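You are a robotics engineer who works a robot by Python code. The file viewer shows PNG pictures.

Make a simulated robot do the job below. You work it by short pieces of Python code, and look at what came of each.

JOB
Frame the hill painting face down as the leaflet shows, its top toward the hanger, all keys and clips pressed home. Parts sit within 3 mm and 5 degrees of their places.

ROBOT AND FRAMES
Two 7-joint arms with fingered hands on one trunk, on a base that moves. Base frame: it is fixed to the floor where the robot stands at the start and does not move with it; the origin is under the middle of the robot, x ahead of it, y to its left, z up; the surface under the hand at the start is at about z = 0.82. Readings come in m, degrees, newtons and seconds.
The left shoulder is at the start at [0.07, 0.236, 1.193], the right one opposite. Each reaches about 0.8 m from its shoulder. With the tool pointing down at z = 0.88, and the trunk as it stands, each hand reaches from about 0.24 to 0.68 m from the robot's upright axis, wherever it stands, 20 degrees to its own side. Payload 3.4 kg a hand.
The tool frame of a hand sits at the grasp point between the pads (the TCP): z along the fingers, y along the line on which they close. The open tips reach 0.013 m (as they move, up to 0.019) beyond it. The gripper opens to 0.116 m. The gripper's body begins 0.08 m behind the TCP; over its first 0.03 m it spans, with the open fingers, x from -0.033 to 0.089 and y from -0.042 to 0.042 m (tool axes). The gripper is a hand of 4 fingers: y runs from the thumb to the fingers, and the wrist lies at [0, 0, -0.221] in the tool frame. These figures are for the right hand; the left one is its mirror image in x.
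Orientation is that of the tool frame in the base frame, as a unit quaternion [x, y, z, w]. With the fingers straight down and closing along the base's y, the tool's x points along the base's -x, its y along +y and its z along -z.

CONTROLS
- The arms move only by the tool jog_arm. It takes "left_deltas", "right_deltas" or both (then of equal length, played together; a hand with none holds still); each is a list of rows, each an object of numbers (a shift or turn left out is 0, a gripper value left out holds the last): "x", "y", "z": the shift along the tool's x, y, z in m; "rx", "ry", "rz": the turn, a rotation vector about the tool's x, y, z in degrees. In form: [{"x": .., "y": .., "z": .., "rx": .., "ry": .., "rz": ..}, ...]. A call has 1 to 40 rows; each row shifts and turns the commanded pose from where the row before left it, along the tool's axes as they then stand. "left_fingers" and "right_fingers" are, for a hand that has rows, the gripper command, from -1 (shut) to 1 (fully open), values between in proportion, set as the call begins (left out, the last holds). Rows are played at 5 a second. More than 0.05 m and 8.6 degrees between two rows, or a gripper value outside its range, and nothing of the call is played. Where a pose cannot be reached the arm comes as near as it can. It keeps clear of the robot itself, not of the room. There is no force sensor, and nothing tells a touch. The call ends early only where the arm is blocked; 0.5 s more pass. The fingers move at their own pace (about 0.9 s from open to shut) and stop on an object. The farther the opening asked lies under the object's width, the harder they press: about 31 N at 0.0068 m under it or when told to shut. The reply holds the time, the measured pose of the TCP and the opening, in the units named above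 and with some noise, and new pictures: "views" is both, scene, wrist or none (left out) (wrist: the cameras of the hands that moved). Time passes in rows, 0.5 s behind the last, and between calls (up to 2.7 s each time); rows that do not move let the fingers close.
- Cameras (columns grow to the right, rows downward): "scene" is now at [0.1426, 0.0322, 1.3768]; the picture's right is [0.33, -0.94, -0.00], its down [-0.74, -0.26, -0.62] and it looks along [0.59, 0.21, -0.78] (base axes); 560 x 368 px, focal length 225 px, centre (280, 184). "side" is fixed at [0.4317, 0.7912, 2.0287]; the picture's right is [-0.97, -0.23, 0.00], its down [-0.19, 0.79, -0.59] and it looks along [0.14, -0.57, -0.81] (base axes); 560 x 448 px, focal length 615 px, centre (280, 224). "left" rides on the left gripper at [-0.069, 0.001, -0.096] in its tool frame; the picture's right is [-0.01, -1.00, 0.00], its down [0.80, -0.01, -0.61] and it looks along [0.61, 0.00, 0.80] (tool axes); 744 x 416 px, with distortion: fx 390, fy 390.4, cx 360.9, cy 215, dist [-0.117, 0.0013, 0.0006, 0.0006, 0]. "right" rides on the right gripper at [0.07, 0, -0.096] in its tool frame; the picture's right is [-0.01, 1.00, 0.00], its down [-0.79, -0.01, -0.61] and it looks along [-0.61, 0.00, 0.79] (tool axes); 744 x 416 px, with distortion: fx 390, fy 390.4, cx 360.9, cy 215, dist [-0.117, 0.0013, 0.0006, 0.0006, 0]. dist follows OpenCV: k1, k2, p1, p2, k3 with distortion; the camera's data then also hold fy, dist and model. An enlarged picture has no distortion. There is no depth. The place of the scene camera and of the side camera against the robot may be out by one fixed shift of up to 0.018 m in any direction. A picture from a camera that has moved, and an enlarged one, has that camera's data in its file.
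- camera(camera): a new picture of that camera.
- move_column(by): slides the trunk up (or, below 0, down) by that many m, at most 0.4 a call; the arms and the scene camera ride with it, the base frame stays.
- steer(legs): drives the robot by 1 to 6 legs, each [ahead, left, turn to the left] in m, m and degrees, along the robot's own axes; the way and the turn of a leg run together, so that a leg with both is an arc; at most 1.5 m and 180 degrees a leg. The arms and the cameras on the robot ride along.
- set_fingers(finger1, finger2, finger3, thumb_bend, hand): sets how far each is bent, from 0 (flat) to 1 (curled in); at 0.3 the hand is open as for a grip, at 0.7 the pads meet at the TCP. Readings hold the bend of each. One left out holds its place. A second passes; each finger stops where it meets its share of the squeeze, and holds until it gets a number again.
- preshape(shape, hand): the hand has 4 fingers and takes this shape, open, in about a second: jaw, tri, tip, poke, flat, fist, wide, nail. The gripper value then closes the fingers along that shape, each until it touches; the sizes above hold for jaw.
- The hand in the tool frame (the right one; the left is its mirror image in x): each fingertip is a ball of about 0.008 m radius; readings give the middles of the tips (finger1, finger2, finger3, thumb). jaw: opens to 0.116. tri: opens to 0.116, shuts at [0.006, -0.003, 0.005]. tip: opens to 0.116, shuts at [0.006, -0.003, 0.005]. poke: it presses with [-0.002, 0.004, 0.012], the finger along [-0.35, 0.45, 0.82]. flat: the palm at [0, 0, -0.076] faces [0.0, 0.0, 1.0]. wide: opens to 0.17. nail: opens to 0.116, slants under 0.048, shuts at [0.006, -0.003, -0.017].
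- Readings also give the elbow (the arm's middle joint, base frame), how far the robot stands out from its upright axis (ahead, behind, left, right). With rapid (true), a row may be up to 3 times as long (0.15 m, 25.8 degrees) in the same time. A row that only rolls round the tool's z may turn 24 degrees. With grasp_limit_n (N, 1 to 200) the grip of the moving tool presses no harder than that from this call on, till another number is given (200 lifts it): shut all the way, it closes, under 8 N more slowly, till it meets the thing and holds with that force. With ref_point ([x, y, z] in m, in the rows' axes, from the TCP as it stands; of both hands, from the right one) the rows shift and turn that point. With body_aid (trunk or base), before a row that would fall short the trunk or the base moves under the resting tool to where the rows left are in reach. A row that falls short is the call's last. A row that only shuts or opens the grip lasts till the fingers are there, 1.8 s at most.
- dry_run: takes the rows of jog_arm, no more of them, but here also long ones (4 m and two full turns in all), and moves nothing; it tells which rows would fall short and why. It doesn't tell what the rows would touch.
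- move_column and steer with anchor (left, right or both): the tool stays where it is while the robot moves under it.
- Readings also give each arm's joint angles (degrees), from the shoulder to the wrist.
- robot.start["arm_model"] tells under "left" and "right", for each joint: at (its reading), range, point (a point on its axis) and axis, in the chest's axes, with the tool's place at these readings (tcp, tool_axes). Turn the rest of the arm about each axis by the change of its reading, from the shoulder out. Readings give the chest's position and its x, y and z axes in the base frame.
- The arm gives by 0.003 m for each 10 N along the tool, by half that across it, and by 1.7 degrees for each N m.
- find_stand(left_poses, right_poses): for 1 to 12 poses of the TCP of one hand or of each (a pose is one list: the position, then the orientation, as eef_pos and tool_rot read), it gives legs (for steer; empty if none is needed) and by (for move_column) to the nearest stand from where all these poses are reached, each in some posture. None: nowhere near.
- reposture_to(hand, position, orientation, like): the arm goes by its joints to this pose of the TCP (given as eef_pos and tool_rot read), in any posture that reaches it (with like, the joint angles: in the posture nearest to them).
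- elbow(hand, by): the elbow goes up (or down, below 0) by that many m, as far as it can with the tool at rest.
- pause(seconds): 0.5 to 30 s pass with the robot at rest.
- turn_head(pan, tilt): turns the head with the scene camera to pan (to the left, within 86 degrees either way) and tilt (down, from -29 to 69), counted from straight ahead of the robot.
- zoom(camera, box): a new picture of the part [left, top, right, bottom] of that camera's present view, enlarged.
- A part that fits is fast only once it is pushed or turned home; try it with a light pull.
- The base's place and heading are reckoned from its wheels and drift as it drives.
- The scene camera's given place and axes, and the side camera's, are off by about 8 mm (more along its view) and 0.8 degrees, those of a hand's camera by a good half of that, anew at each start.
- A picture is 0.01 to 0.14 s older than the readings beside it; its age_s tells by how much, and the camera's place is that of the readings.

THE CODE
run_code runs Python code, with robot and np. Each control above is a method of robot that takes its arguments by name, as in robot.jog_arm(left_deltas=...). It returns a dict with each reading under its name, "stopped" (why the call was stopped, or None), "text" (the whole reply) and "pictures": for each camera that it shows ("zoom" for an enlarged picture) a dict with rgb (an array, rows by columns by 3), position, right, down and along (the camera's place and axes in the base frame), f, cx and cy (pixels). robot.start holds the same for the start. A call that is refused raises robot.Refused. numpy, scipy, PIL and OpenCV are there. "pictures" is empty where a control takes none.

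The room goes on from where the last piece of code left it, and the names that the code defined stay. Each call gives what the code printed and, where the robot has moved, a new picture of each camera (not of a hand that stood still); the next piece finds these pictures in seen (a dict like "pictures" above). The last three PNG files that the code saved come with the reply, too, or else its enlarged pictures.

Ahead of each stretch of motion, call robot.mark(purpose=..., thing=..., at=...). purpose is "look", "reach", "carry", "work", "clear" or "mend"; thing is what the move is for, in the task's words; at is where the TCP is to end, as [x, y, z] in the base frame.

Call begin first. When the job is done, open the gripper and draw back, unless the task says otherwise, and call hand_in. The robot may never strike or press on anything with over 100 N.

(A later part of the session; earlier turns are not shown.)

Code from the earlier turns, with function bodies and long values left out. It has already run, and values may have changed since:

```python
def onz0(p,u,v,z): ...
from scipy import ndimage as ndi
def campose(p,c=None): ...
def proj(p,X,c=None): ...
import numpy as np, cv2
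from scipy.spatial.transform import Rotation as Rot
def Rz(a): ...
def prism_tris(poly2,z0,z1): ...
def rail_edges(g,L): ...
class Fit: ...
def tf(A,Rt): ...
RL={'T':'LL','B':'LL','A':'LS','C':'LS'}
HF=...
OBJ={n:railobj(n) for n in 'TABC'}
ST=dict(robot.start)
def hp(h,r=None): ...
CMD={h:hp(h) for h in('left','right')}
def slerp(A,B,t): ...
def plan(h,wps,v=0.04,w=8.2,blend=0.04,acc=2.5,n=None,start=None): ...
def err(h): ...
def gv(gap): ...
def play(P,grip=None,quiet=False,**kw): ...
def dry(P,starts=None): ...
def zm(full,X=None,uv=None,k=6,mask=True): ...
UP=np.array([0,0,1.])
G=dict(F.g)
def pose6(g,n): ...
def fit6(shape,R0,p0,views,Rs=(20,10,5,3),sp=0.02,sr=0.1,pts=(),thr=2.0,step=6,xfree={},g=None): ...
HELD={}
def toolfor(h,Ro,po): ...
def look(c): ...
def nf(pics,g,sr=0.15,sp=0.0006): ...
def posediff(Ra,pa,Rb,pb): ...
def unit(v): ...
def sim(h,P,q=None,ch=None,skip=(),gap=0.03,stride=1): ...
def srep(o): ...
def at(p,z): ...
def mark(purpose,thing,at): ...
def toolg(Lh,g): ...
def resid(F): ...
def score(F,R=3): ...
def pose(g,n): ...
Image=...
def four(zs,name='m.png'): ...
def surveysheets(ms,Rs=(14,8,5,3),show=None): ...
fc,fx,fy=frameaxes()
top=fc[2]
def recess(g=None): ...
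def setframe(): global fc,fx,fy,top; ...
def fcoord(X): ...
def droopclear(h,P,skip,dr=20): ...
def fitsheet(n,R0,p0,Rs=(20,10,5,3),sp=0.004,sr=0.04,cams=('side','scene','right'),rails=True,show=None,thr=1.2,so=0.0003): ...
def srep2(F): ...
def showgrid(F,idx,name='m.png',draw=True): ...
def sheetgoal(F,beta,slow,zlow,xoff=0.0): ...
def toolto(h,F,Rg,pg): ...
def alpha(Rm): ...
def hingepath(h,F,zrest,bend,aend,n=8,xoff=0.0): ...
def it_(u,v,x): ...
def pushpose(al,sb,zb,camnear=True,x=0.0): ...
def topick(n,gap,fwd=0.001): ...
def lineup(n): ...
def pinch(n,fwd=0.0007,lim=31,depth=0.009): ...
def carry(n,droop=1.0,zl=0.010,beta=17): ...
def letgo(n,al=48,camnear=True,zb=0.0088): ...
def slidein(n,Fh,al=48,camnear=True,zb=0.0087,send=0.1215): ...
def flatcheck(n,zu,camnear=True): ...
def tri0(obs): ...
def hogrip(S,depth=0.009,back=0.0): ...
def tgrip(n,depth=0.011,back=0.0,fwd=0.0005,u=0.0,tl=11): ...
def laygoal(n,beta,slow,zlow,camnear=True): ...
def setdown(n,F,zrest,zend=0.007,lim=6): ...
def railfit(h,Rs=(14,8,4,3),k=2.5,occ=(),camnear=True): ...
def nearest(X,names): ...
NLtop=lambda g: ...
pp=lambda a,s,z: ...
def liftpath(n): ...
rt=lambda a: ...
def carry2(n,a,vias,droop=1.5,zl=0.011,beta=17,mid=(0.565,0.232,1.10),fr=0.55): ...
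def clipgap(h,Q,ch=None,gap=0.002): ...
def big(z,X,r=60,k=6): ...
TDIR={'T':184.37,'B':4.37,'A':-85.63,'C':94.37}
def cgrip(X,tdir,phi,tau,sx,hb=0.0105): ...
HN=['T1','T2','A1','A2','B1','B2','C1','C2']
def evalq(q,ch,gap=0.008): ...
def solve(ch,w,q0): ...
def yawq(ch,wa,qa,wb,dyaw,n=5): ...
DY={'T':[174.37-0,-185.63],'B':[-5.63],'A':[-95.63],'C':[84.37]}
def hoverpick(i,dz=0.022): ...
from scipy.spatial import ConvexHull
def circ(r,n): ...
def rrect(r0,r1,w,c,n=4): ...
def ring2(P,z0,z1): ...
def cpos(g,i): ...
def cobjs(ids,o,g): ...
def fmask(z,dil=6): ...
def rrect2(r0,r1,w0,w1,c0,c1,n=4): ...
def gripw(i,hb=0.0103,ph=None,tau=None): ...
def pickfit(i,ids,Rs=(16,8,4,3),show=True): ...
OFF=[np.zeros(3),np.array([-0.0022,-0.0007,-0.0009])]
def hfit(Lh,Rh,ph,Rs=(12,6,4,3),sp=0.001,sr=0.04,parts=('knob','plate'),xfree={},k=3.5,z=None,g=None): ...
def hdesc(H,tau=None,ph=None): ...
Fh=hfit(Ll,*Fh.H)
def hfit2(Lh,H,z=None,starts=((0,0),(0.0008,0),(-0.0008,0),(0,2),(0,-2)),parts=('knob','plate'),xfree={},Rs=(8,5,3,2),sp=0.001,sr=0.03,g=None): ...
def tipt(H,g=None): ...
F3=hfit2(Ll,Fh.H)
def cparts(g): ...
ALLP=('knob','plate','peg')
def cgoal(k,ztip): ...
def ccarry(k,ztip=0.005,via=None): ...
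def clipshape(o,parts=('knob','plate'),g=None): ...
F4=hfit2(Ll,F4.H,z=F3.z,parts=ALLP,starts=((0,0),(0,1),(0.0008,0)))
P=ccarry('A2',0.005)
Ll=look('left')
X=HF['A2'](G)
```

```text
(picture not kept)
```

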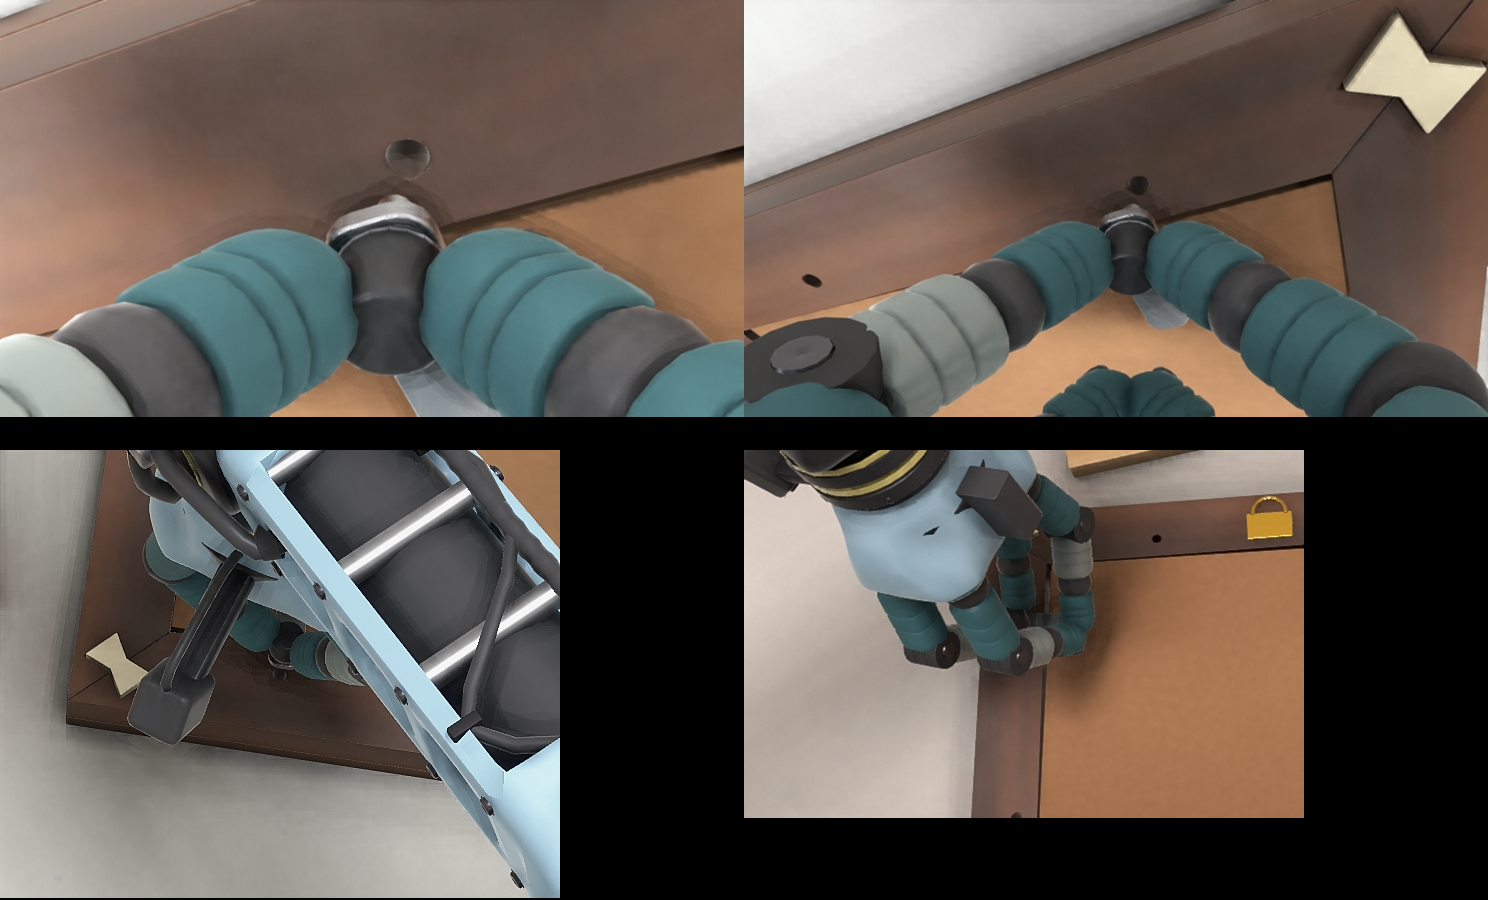

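```python
G['hR']=0.0025
def holeE(g):
    c=circ(g['hR'],10); E=[]
    for k in HN:
        X=np.c_[c,np.zeros(10)]+HF[k](g); E.append(np.stack([X,np.roll(X,-1,0)],1))
    return np.concatenate(E)
def topE(g):
    """outer top and bottom edges and inner top edges of the four rails"""
    E=[]
    for n in 'TACB':
        e=rail_edges(g,g[RL[n]]); L=g[RL[n]]; H=g['H']; W=g['W']
        E.append(tf(np.array([[[-L/2+0.003,0,H],[L/2-0.003,0,H]],[[-L/2+0.003,0,0],[L/2-0.003,0,0]],[[-L/2+W+0.002,W,H],[L/2-W-0.002,W,H]]]),pose(g,n)))
    return np.concatenate(E)
def frameT(g): return np.concatenate([OBJ[n][1](g) for n in 'TACB'])
FOB={'holes':(holeE,lambda g:np.zeros((0,3,3))),'rails':(topE,lambda g,T=frameT(G):T),'sBk':OBJ['sBk']}
def handmask(z,Lh,H=None,dil=5):
    im=z['rgb'].astype(int); m=(im[...,1]-im[...,0]>2)&(im[...,2]-im[...,0]>0)&(im.sum(2)<480); m=ndi.binary_opening(m,iterations=2); m=ndi.binary_dilation(m,iterations=dil).astype(np.uint8)
    if H is not None:
        R0,p0=Lh['Rt']@H[0],Lh['tcp']+Lh['Rt']@H[1]
        for V,f in cparts(G).values():
            uv=proj(z,V@R0.T+p0); hull=cv2.convexHull(uv.astype(np.float32)).astype(np.int32); cv2.fillPoly(m,[hull],1); cv2.polylines(m,[hull],True,1,int(2*(f+0.0004)*z['f']/0.115))
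    z['mask']=m>0; return z
def framefit(Lh,k,H=None,off=None,Rs=(24,12,6,3,2),show=None,xfree={}):
    n=k[0]; sib=n+('1' if k[1]=='2' else '2'); X0=HF[k](G); a=unit(HF[sib](G)-X0); out=-Rz(np.radians(TDIR[n]))[:,0]
    spots=[(X0+out*0.006,3.5),(HF[sib](G)+out*0.005,3.5),(X0+a*0.04+out*0.016-UP*0.008,3.5),(X0-a*0.045,3.5),(X0-a*0.045-out*0.05,3),(X0-out*0.2+a*0.04,3)]; vs=[]
    for X,kk in spots:
        u,v=proj(Lh,X)[0]
        if -20<u<764 and -20<v<436 and (X-Lh['position'])@Lh['along']>0.03: vs.append((handmask(zm(Lh,X,k=kk,mask=False),Lh,H),['holes','rails','sBk']))
    for z,_ in vs: z['occ']=[]
    best=None; key=f"n{Lh['pid']}_"
    for p in ([CMD['left'][0],hp('left')[0]+(OFF[1] if off is None else off)]):
        g=dict(G); fr=nf([Lh],g,0.25,0.002); pri={a_:0. for a_ in fr}; fr.update(xfree)
        for i in range(3): g[key+str(i+3)]=(p-Lh['tcp'])[i]; pri[key+str(i+3)]=((hp('left')[0]+OFF[1]+CMD['left'][0])/2-Lh['tcp'])[i]
        F=Fit(g,fr,FOB,vs,prior=pri); F.run(Rs,step=9); F.sc=score(F)
        if best is None or F.sc>best.sc: best=F
    F=best; F.t,F.Rt=toolg(Lh,F.g); F.vs=vs; F.Lh=Lh
    print('true-cmd',*posediff(CMD['left'][1],CMD['left'][0],F.Rt,F.t),'true-read',*posediff(hp('left')[1],hp('left')[0],F.Rt,F.t),[(r[1][0],r[2],r[3]) for r in resid(F)])
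    if show: four([np.array(F.draw(z,nn,scale=1)) for z,nn in vs[:show]])
    return F
def cstate(k,Ff,H):
    Ro,po=Ff.Rt@H[0],Ff.t+Ff.Rt@H[1]; Rg=Rz(np.radians(TDIR[k[0]])); tip=Rg.T@(po-Ro[:,2]*G['cGl']-HF[k](G))*1000; base=Rg.T@(po-HF[k](G))*1000
    print('  tip (in,side,up)',tip.round(2),'plate',base.round(2),'roll,pitch,yaw',np.degrees(Rot.from_matrix(Rg.T@Ro).as_rotvec()).round(2),'|',*hdesc(H)); return tip
Fh=hfit2(Ll,HELD['left'],parts=ALLP,starts=((0,0),(0,1),(0.0008,0))); print([round(f_.sc) for f_ in Fh.all])
Ff=framefit(Ll,'A2',Fh.H,show=6,xfree={'hR':0.0003}); print(Ff.g['hR'],{k[-1]:round(v*1000,2) for k,v in Ff.sd.items()}); cstate('A2',Ff,Fh.H)
Image.fromarray(np.array(Fh.draw(Fh.z,['H'],scale=2.2))[:,450:1300]).save('a.png')
```

```text
[70, 70, 70]
true-cmd [-1.18 -1.76 -0.52] [-0.46  0.16  0.12] true-read [-2.66 -1.04  0.91] [-0.19 -0.08  0.14] [('h', 19, 0.85), ('r', 32, 0.13), ('s', 8, 0.22), ('h', 14, 0.3), ('r', 91, 0.25), ('s', 19, 1.36), ('r', 60, 0.12), ('r', 27, 0.07), ('s', 13, 0.63), ('r', 26, 0.11), ('s', 14, 0.75), ('r', 36, 1.21), ('s', 36, 0.52)]
0.0025058587786174345 {'0': np.float64(0.62), '1': np.float64(1.04), '2': np.float64(0.56), '3': np.float64(0.09), '4': np.float64(0.05), '5': np.float64(0.09), 'R': np.float64(0.09)}
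  tip (in,side,up) [ 2.22 -1.66  4.15] plate [ 2.34 -1.3  13.54] roll,pitch,yaw [-2.2   0.74 -1.13] | ball in clip [-1.9   1.    9.77] clip roll,pitch,yaw [0.66 0.75 0.01]
at 477 s; pictures: t.png, m.png, a.png
```

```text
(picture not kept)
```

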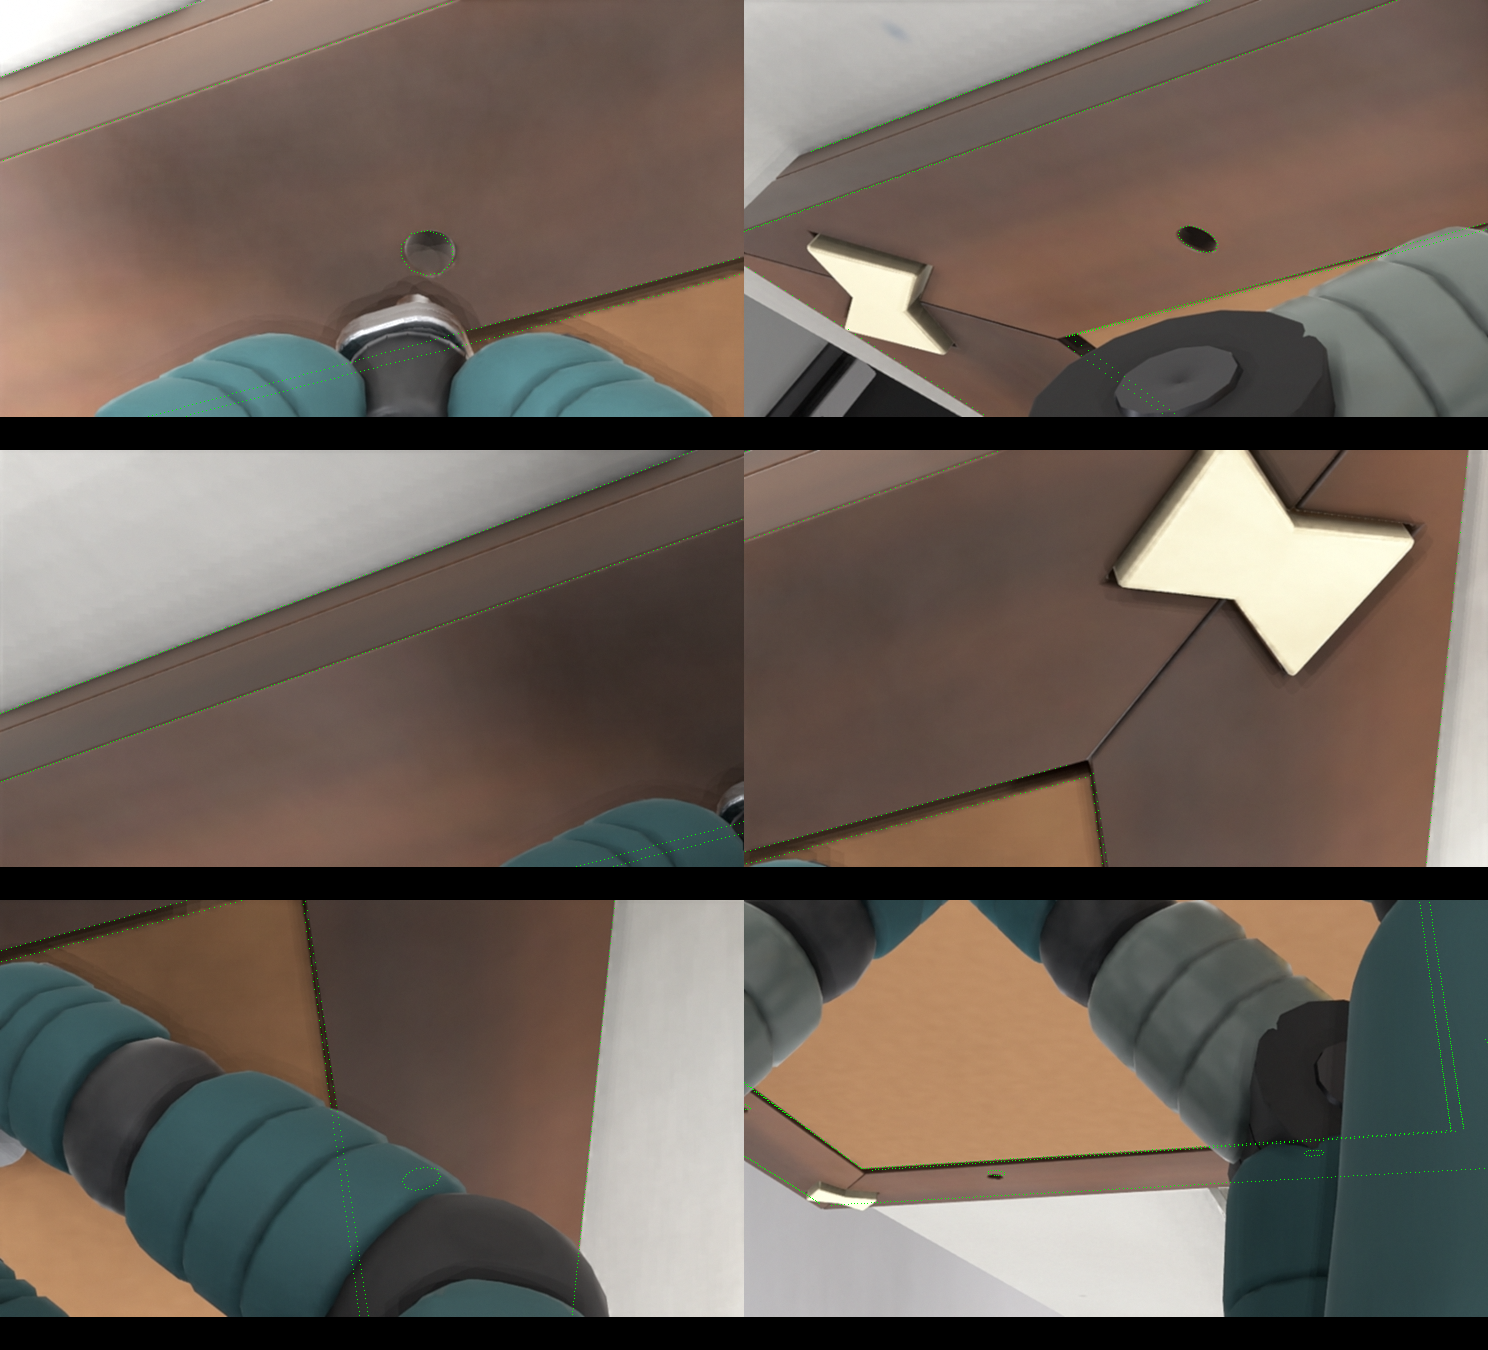

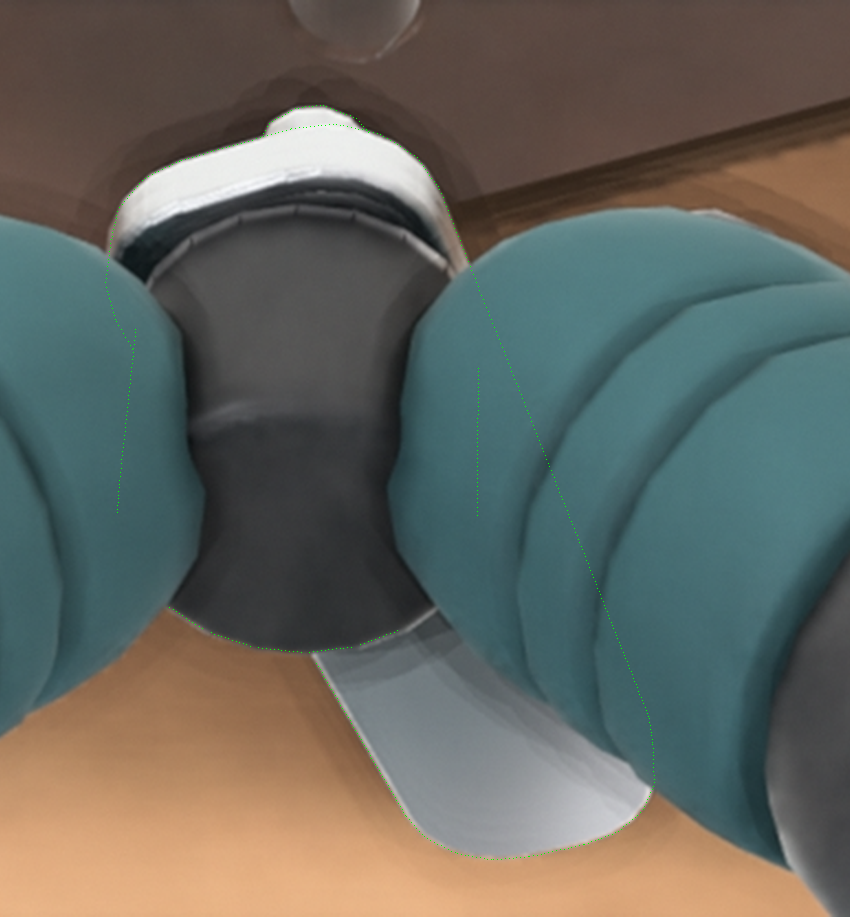

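```python
def measure(k,show=True,starts=((0,0),(0,1.5),(0,-1.5))):
    Ll=look('left'); Fh=hfit2(Ll,HELD['left'],parts=ALLP,starts=starts,Rs=(12,7,4,3,2)); Ff=framefit(Ll,k,Fh.H,Rs=(20,10,5,3,2)); Ff.H=Fh.H; Ff.Fh=Fh; Ff.tip=cstate(k,Ff,Fh.H); print('  clip fit',[round(f_.sc) for f_ in Fh.all])
    if show: four([np.array(Fh.draw(Fh.z,['H'],scale=1)),np.array(Ff.draw(Ff.vs[0][0],['holes','rails'],scale=1))])
    return Ff
def enter(k,Ff,z1=0.0015,z2=-0.003,anchor=True):
    if anchor: CMD['left']=(Ff.t,Ff.Rt)
    HELD['left']=Ff.H; a=toolfor('left',*cgoal(k,z1)); b=toolfor('left',*cgoal(k,z2)); p,Rm=CMD['left']
    P=[((p+a[0])/2,slerp(Rm,a[1],0.6)),a,((a[0]*2+b[0])/3,b[1]),((a[0]+b[0]*2)/3,b[1]),b,b]; play({'left':P},quiet=True); print(err('left'),ST['left_fingertips'],ST['time_s'])
Ff.H=Fh.H; enter('A2',Ff); Ff=measure('A2')
```

```text
(array([3.0492, 1.5722, 1.0291]), array([ 0.3133,  0.2287, -0.0285])) [[-0.0187, 0.011, 0.0033], [0.0191, 0.0057, 0.0038], [0.0187, -0.0047, 0.0037], [-0.0201, -0.0106, 0.0037]] 478.1
true-cmd [0.55 0.63 1.13] [ 0.08  0.21 -0.03] true-read [-2.5  -0.94  0.1 ] [-0.23 -0.02 -0.01] [('r', 24, 0.15), ('s', 3, 1.34), ('h', 14, 0.42), ('r', 69, 0.11), ('s', 2, 1.14), ('r', 58, 0.18), ('r', 24, 0.05), ('s', 9, 1.03), ('r', 16, 0.2), ('s', 9, 0.7), ('r', 40, 1.17), ('s', 40, 0.43)]
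  tip (in,side,up) [-0.45  0.41 -1.88] plate [-0.45  0.51  7.52] roll,pitch,yaw [-0.62  0.   -0.12] | ball in clip [-2.05  0.95  9.8 ] clip roll,pitch,yaw [ 0.24  0.66 -0.07]
  clip fit [71, 71, 71]
at 478 s; pictures: scene, left, side, t.png, m.png
```

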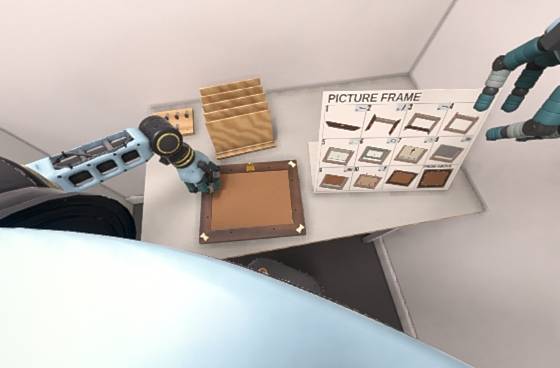

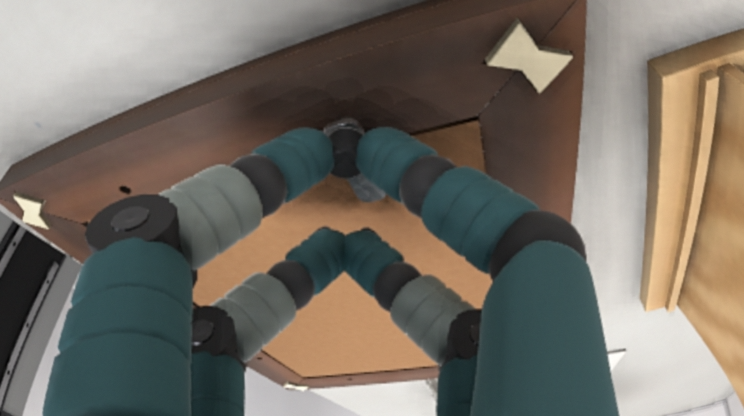

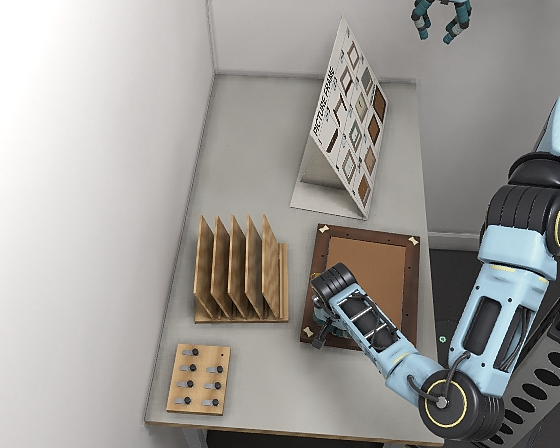

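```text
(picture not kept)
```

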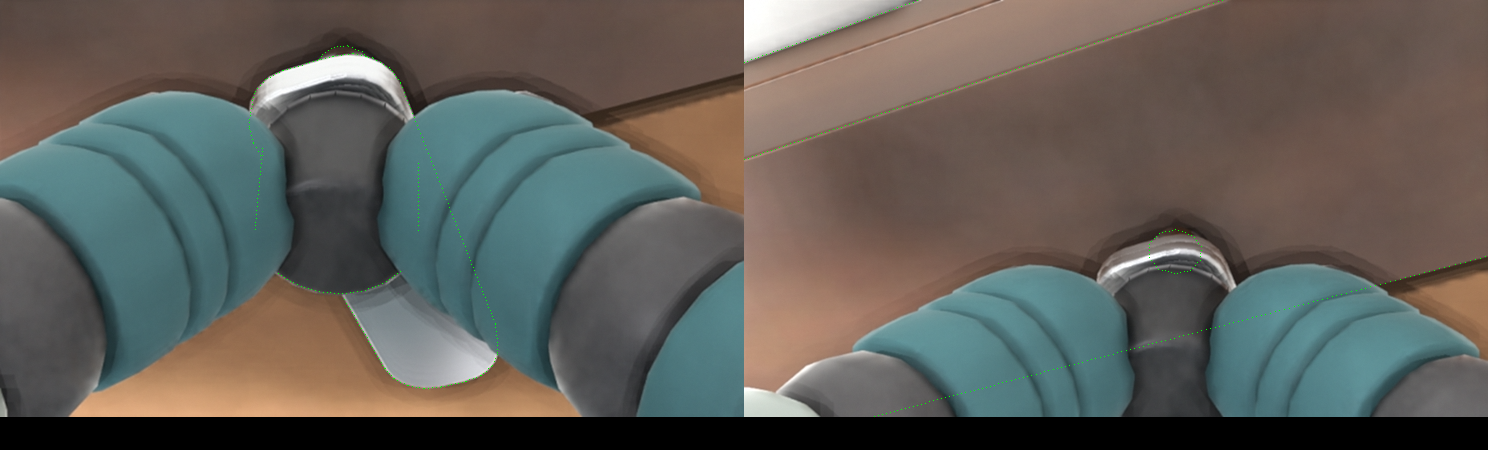

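```python
def seat(k,Ff,over=0.002,lat=0.6,v=0.004,settle=1):
    p,Rm=CMD['left']; Rg=Rz(np.radians(TDIR[k[0]])); d=-Rg@(Ff.tip*[1,1,0])/1000*lat; zt=Ff.t[2]-(Ff.tip[2]/1000+G['cGl'])-over
    w=(at(p+d,zt),Rm); mark('work','clip (press home)',w[0]); P=plan('left',[(at(p+d,p[2]-0.001),Rm),w],v=v,acc=1.5,blend=0.001); play({'left':P+[w]*settle},quiet=True); print(len(P),err('left'),ST['left_fingertips'],ST['time_s'])
seat('A2',Ff,over=0.002)
def measure(k,show=True,starts=((0,0),(0,1.5),(0,-1.5)),parts=ALLP):
    Ll=look('left'); Fh=hfit2(Ll,HELD['left'],parts=parts,starts=starts,Rs=(12,7,4,3,2)); Ff=framefit(Ll,k,Fh.H,Rs=(20,10,5,3,2)); Ff.H=Fh.H; Ff.Fh=Fh; Ff.tip=cstate(k,Ff,Fh.H); print('  clip fit',[round(f_.sc) for f_ in Fh.all])
    if show: four([np.array(Fh.draw(Fh.z,['H'],scale=1)),np.array(Ff.draw(Ff.vs[0][0],['holes','rails'],scale=1))])
    return Ff
KP=('knob','plate'); HELD['left']=Ff.H; Ff=measure('A2',parts=KP)
```

```text
4 (array([3.4392, 0.0547, 1.2233]), array([-0.052 , -0.0434,  0.0133])) [[-0.0196, 0.0078, 0.0037], [0.0199, 0.0073, 0.0041], [0.0181, -0.0063, 0.0049], [-0.0185, -0.0064, 0.0034]] 479.7
true-cmd [0.85 1.21 2.09] [-0.31 -0.11  0.06] true-read [-2.59  1.15  0.86] [-0.26 -0.07  0.05] [('r', 17, 0.14), ('s', 1, 0.95), ('h', 12, 0.21), ('r', 70, 0.14), ('s', 10, 1.9), ('r', 55, 0.17), ('r', 20, 0.13), ('s', 8, 1.2), ('h', 2, 1.04), ('r', 17, 0.16), ('s', 6, 0.58), ('r', 35, 0.89), ('s', 38, 0.57)]
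  tip (in,side,up) [-0.68  1.54 -9.89] plate [-0.67  1.59 -0.49] roll,pitch,yaw [-0.28  0.03  0.88] | ball in clip [-2.05  0.08 10.27] clip roll,pitch,yaw [0.29 1.1  0.84]
  clip fit [10, 6, 6]
at 480 s; pictures: scene, left, side, t.png, m.png
```

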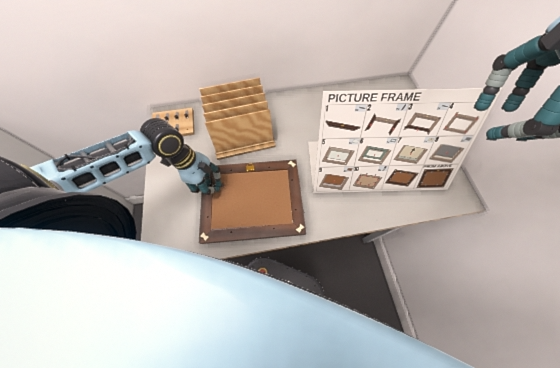

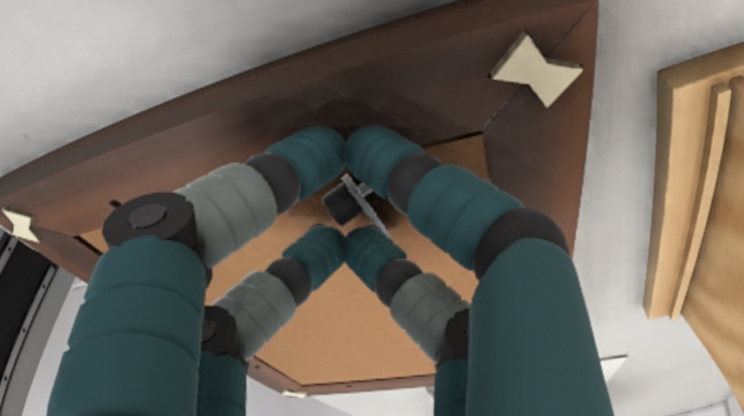

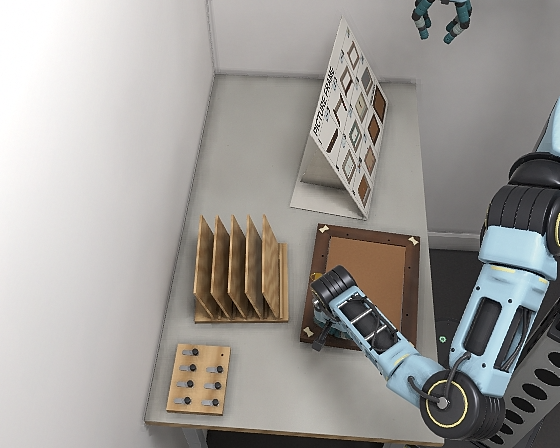

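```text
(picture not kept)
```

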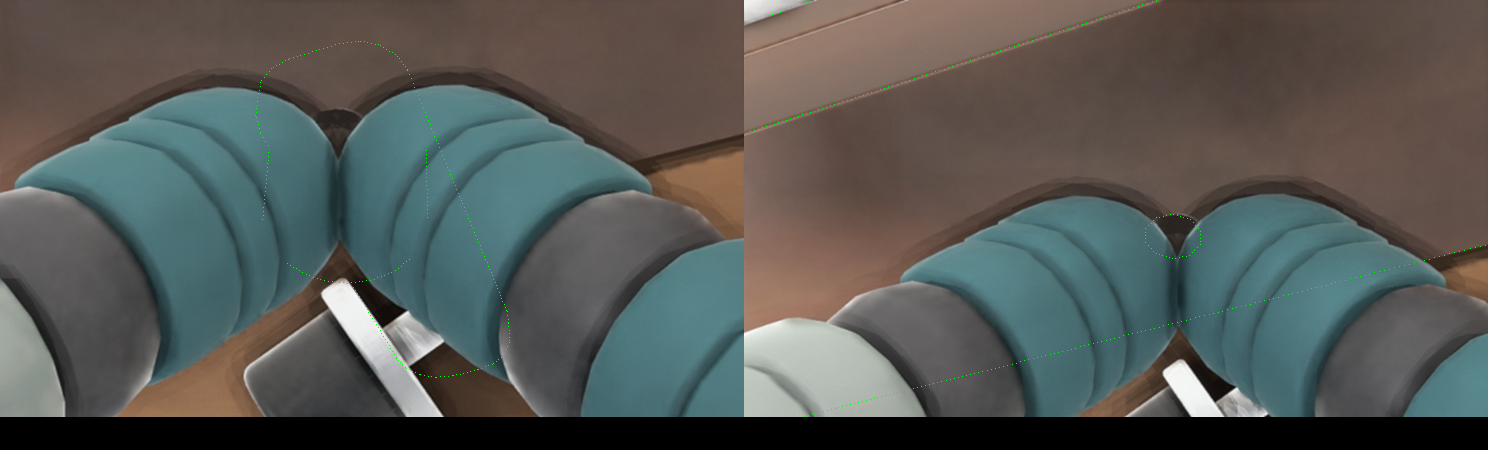

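```python
Ll=look('left'); X=HF['A2'](G)-fy*0.022
four([zm(Ll,X,k=4,mask=False),zm(Ll,X,k=2,mask=False),zm(look('side'),X,mask=False),zm(look('scene'),X,mask=False)]); print(fcoord(Ff.t+Ff.Rt@[-0.019,0,0.005]),fcoord(Ff.t+Ff.Rt@[0.019,0,0.005]))
```

```text
[ 49.5 130.6   9.8] [36.9 95.9 18.5]
at 480 s; pictures: t.png, m.png
```

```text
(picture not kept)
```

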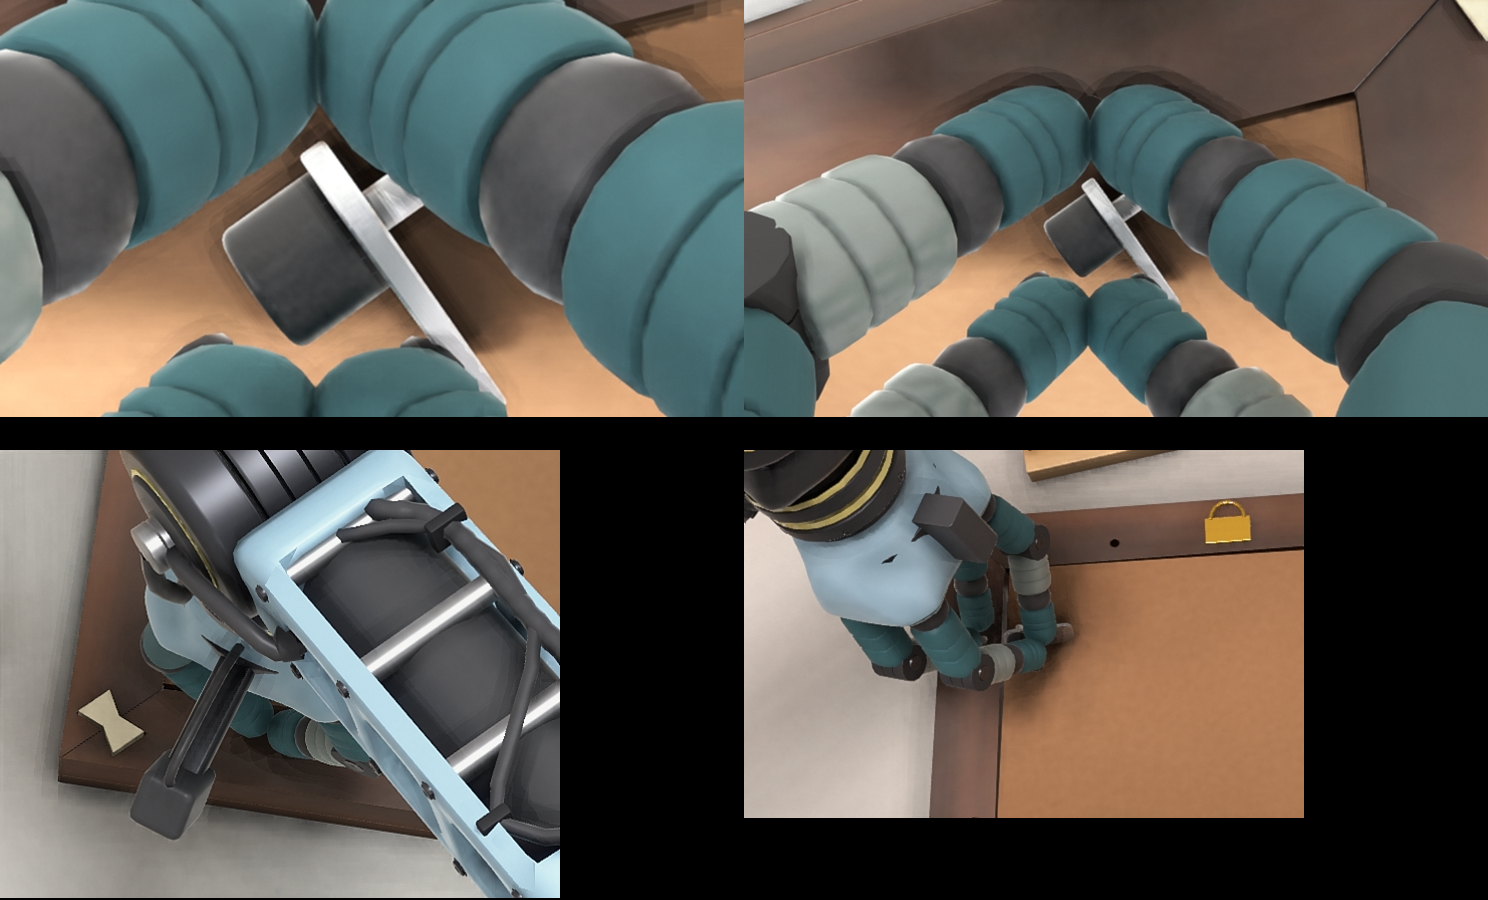

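```python
key=f"n{Ff.Lh['pid']}_"; gN={k:v for k,v in Ff.g.items() if k.startswith(key)}; print(Ll['pid'],Ff.Lh['pid'])
z=fmask(zm(Ll,X,k=4,mask=False),dil=4); g=dict(G); g.update(gN); Fd=Fit(g,{},{},[]); q=Fd.pic(z,g)
a=onz0(q,312,152,top+0.006); b=onz0(q,495,392,top+0.006); kt=onz0(q,262,285,top+0.006); print(fcoord(a),fcoord(b),fcoord(kt))
xa=unit(b-a); za=np.cross(xa,UP); za*=np.sign(za@(kt-a)); R0=np.stack([xa,np.cross(za,xa),za],1); p0=kt-za*0.0125; print(R0.round(2),fcoord(p0))
for it in range(2):
    sh=clipshape(R0.T@(q['position']-p0),('knob','plate')); Fc,(R0,p0)=fit6(sh,R0,p0,[z],(25,12,6,3) if it==0 else (5,3,2),sp=[0.003,0.003,0.0003],sr=[0.02,0.02,0.1],g=g,step=5)
print(R0.round(3),fcoord(p0),resid(Fc)); Image.fromarray(np.array(Fc.draw(z,['H'],scale=2.2))[200:917,400:1300]).save('a.png'); LY=(R0,p0)
```

```text
left241 left241
[ 44.2 117.8   6. ] [48.8 81.5  6. ] [ 33.9 103.6   6. ]
[[ 0.2   0.   -0.98]
 [-0.98  0.   -0.2 ]
 [ 0.    1.    0.  ]] [ 46.3 105.2   6. ]
[[ 0.119 -0.    -0.993]
 [-0.993  0.003 -0.119]
 [ 0.003  1.     0.   ]] [ 45.8 105.9   6. ] [('le', 'H', 49, 0.78)]
at 480 s; pictures: t.png, a.png
```

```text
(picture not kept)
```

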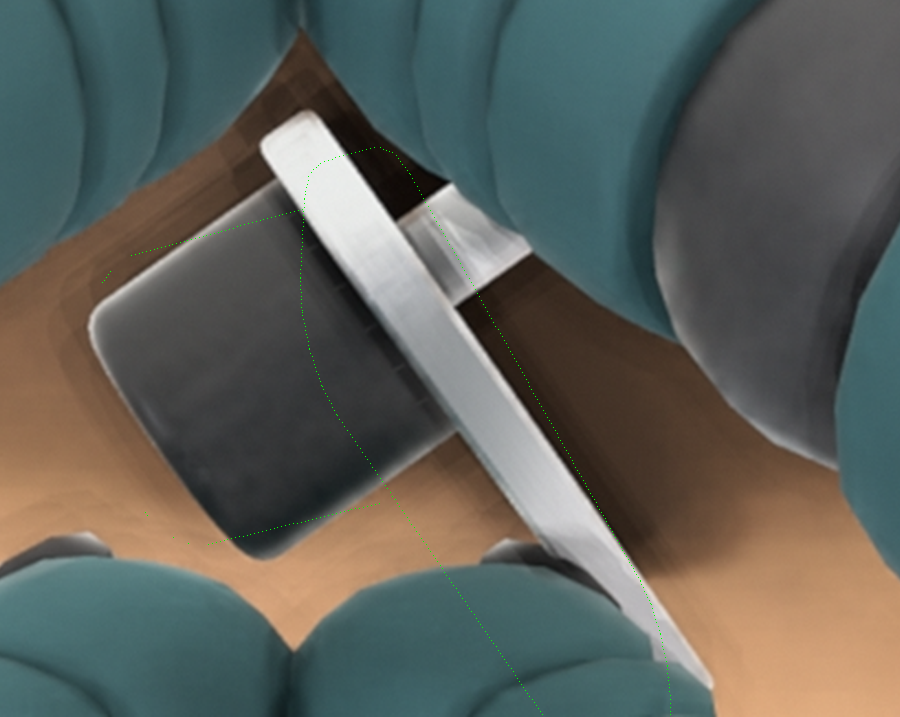

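```python
p,Rm=CMD['left']; w=(p+UP*0.036+fy*0.012,Rm); mark('mend','clip (slipped out; lift the hand clear)',w[0])
play({'left':plan('left',[(p+UP*0.015,Rm),w],v=0.016,blend=0.008)},quiet=True); print(err('left'),ST['time_s'])
Ll=look('left'); X=fc+fx*0.045+fy*0.100+UP*0.005
four([zm(Ll,X,k=5,mask=False),zm(Ll,HF['A2'](G),k=6,mask=False),zm(look('side'),X,mask=False),zm(look('scene'),X,mask=False)])
```

```text
(array([5.2797, 0.4747, 3.3233]), array([-0.12  ,  0.048 ,  0.0057])) 481.5
at 481 s; pictures: scene, left, side, t.png, m.png
```

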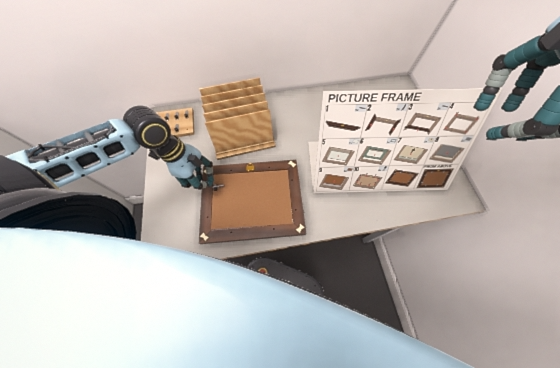

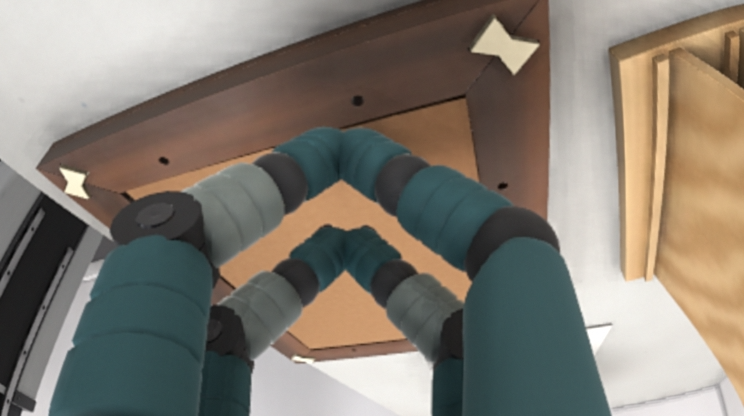

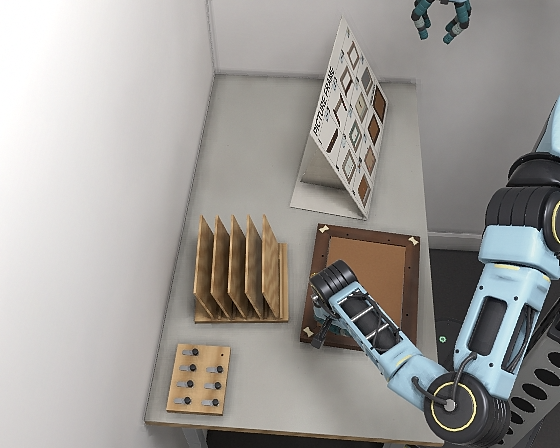

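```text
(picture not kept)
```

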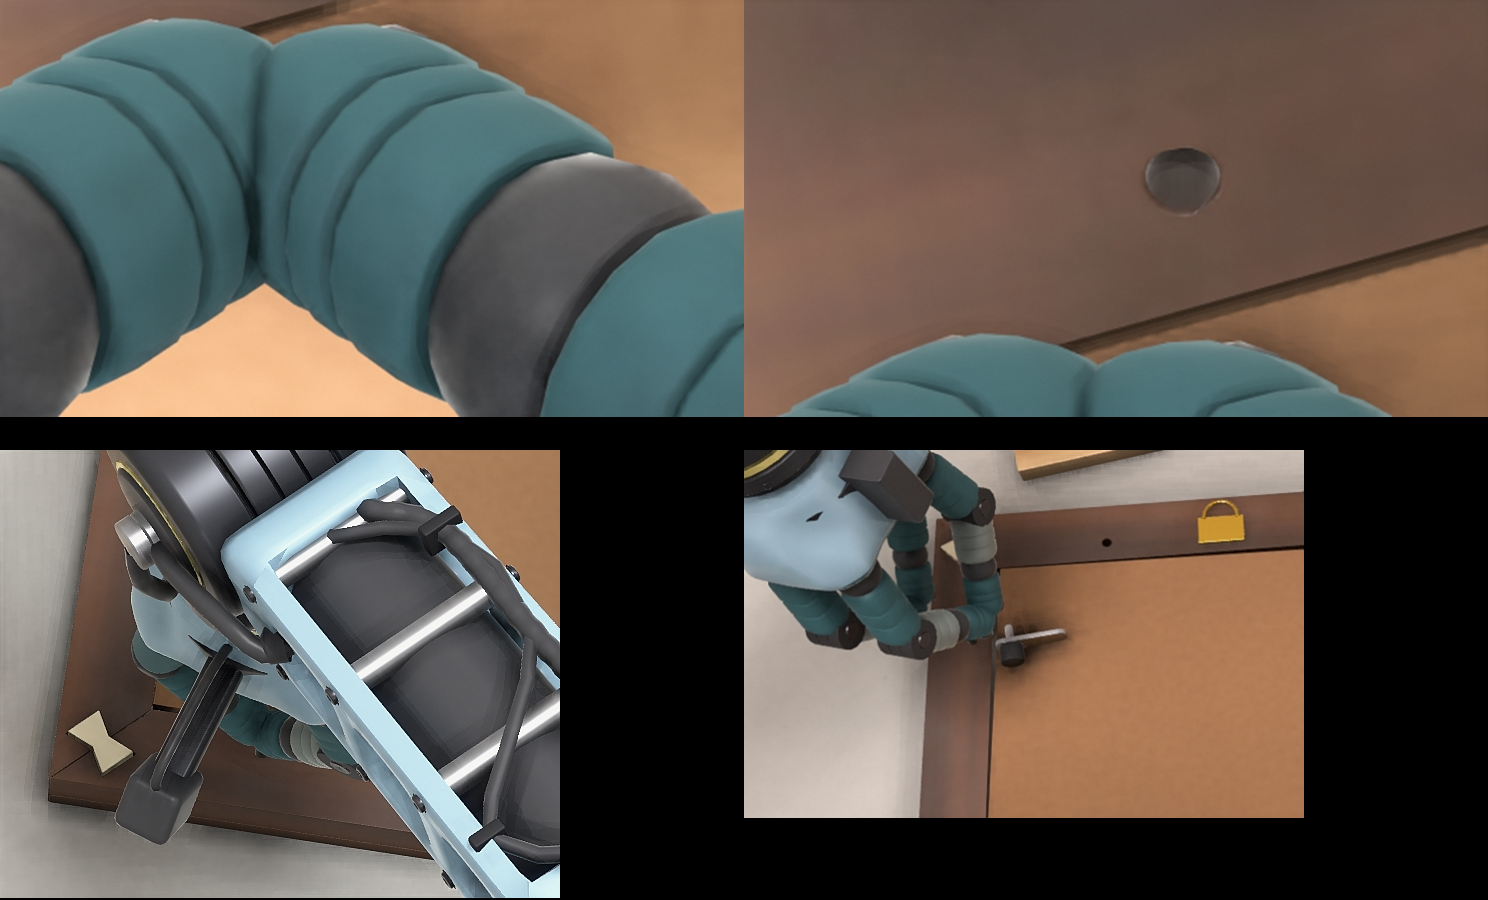

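```python
play({'left':[CMD['left']]},{'left':gv(0.030)},quiet=True); print(err('left'),ST['left_fingertips'],ST['time_s'])
Ll=look('left'); X=fc+fx*0.045+fy*0.102+UP*0.005; zs=zm(look('scene'),X,mask=False)
four([zm(Ll,X,k=6,mask=False),big(zs,X,r=60,k=6)])
```

```text
(array([5.4833, 0.671 , 3.4233]), array([-0.052 , -0.0434,  0.0133])) [[-0.0187, 0.023, 0.0054], [0.0189, 0.0235, 0.0048], [0.0178, -0.0221, 0.0041], [-0.0195, -0.0229, 0.005]] 482.4
at 482 s; pictures: scene, left, side, t.png, m.png
```

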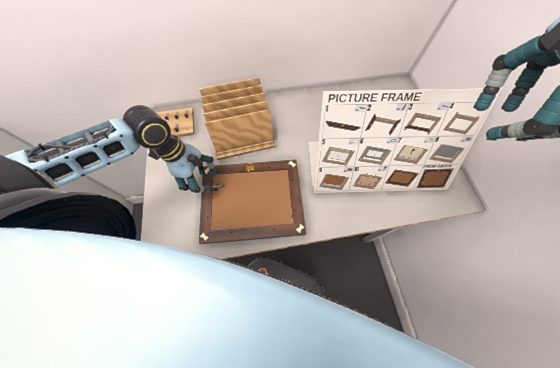

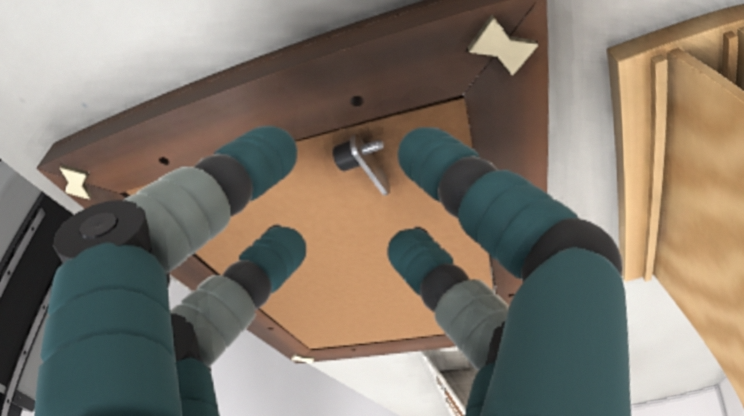

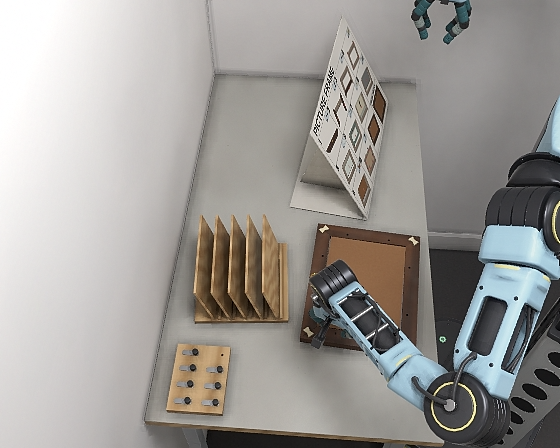

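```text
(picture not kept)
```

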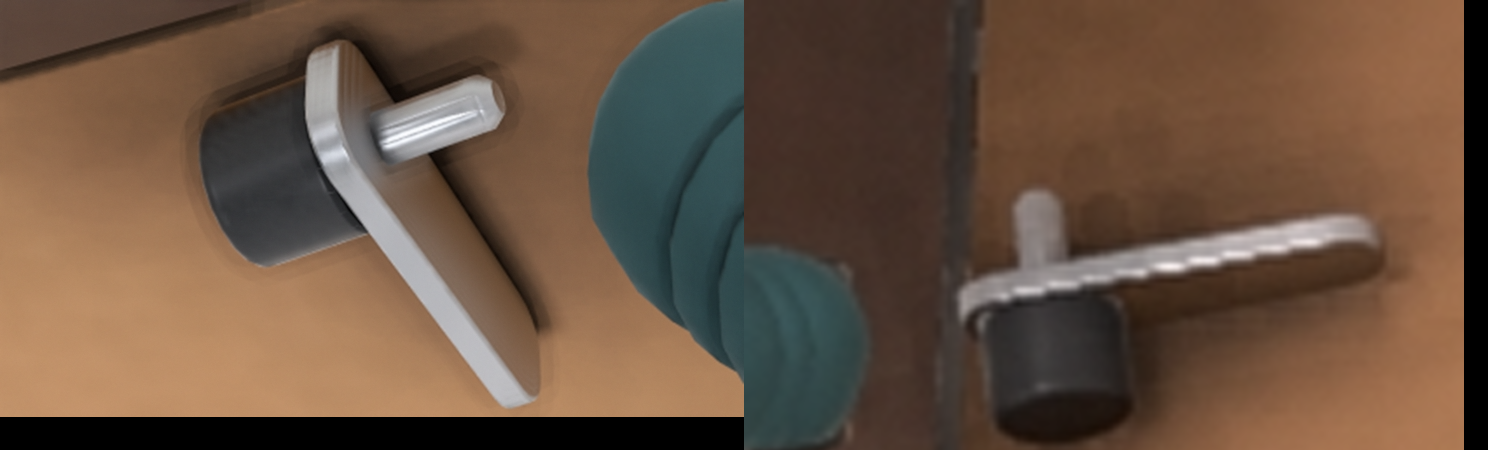

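```python
Ff=framefit(Ll,'A2',None,Rs=(20,10,5,3,2)); key=f"n{Ll['pid']}_"; g=dict(G); g.update({k:v for k,v in Ff.g.items() if k.startswith(key)})
z=fmask(zm(Ll,X,k=5.5,mask=False),dil=4); z6=zm(Ll,X,k=6,mask=False); q=Fit(g,{},{},[]).pic(z6,g)
tp=onz0(q,497,100,top+0.006); b=onz0(q,375,140,top+0.006); e=onz0(q,518,405,top+0.009); print(fcoord(tp),fcoord(b),fcoord(e))
xa=unit((e-b)*[1,1,0]); za=np.cross(xa,UP); za*=np.sign(za@(b-tp)); R0=np.stack([xa,np.cross(za,xa),za],1); p0=b
for it in range(3):
    sh=clipshape(R0.T@(q['position']-p0),ALLP,g); xf={} if it<1 else dict(cGl=0.001,cGr=0.0005,cGt=0.0005,cGf=0.0005)
    if it==1: g.update(cGr=0.002,cGt=0.0013,cGf=0.001)
    Fc,(R0,p0)=fit6(sh,R0,p0,[z],(20,12,6,3) if it==0 else (8,5,3,2),sp=[0.003,0.003,0.0003],sr=[0.05,0.05,0.1],g=g,step=4,xfree=xf); g.update({k:Fc.g[k] for k in xf})
print(R0.round(3),fcoord(p0),resid(Fc),{k:round(g[k]*1000,2) for k in xf}); Image.fromarray(np.array(Fc.draw(z,['H'],scale=2.4))[:,400:1400]).save('a.png'); LY=(R0,p0)
```

```text
true-cmd [2.22 0.97 2.65] [-0.22  0.05  0.02] true-read [-3.26  0.3  -0.77] [-0.17  0.09  0.01] [('h', 18, 0.56), ('r', 52, 0.17), ('s', 21, 1.53), ('h', 10, 1.18), ('r', 75, 0.15), ('s', 12, 0.9), ('h', 1, 0.45), ('r', 68, 0.09), ('s', 8, 1.02), ('h', 14, 0.59), ('r', 44, 0.29), ('s', 17, 1.12), ('h', 6, 0.25), ('r', 27, 0.09), ('s', 18, 1.25), ('h', 8, 3.03), ('r', 61, 1.51), ('s', 53, 0.52)]
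[ 52.3 108.7   6. ] [ 43.1 108.    6. ] [45.6 81.2  9. ]
[[ 0.195 -0.005 -0.981]
 [-0.98  -0.043 -0.195]
 [-0.041  0.999 -0.013]] [ 43.8 107.8   5.7] [('le', 'H', 225, 0.27)] {'cGl': 8.74, 'cGr': 1.97, 'cGt': 1.12, 'cGf': 1.04}
at 482 s; pictures: t.png, a.png
```

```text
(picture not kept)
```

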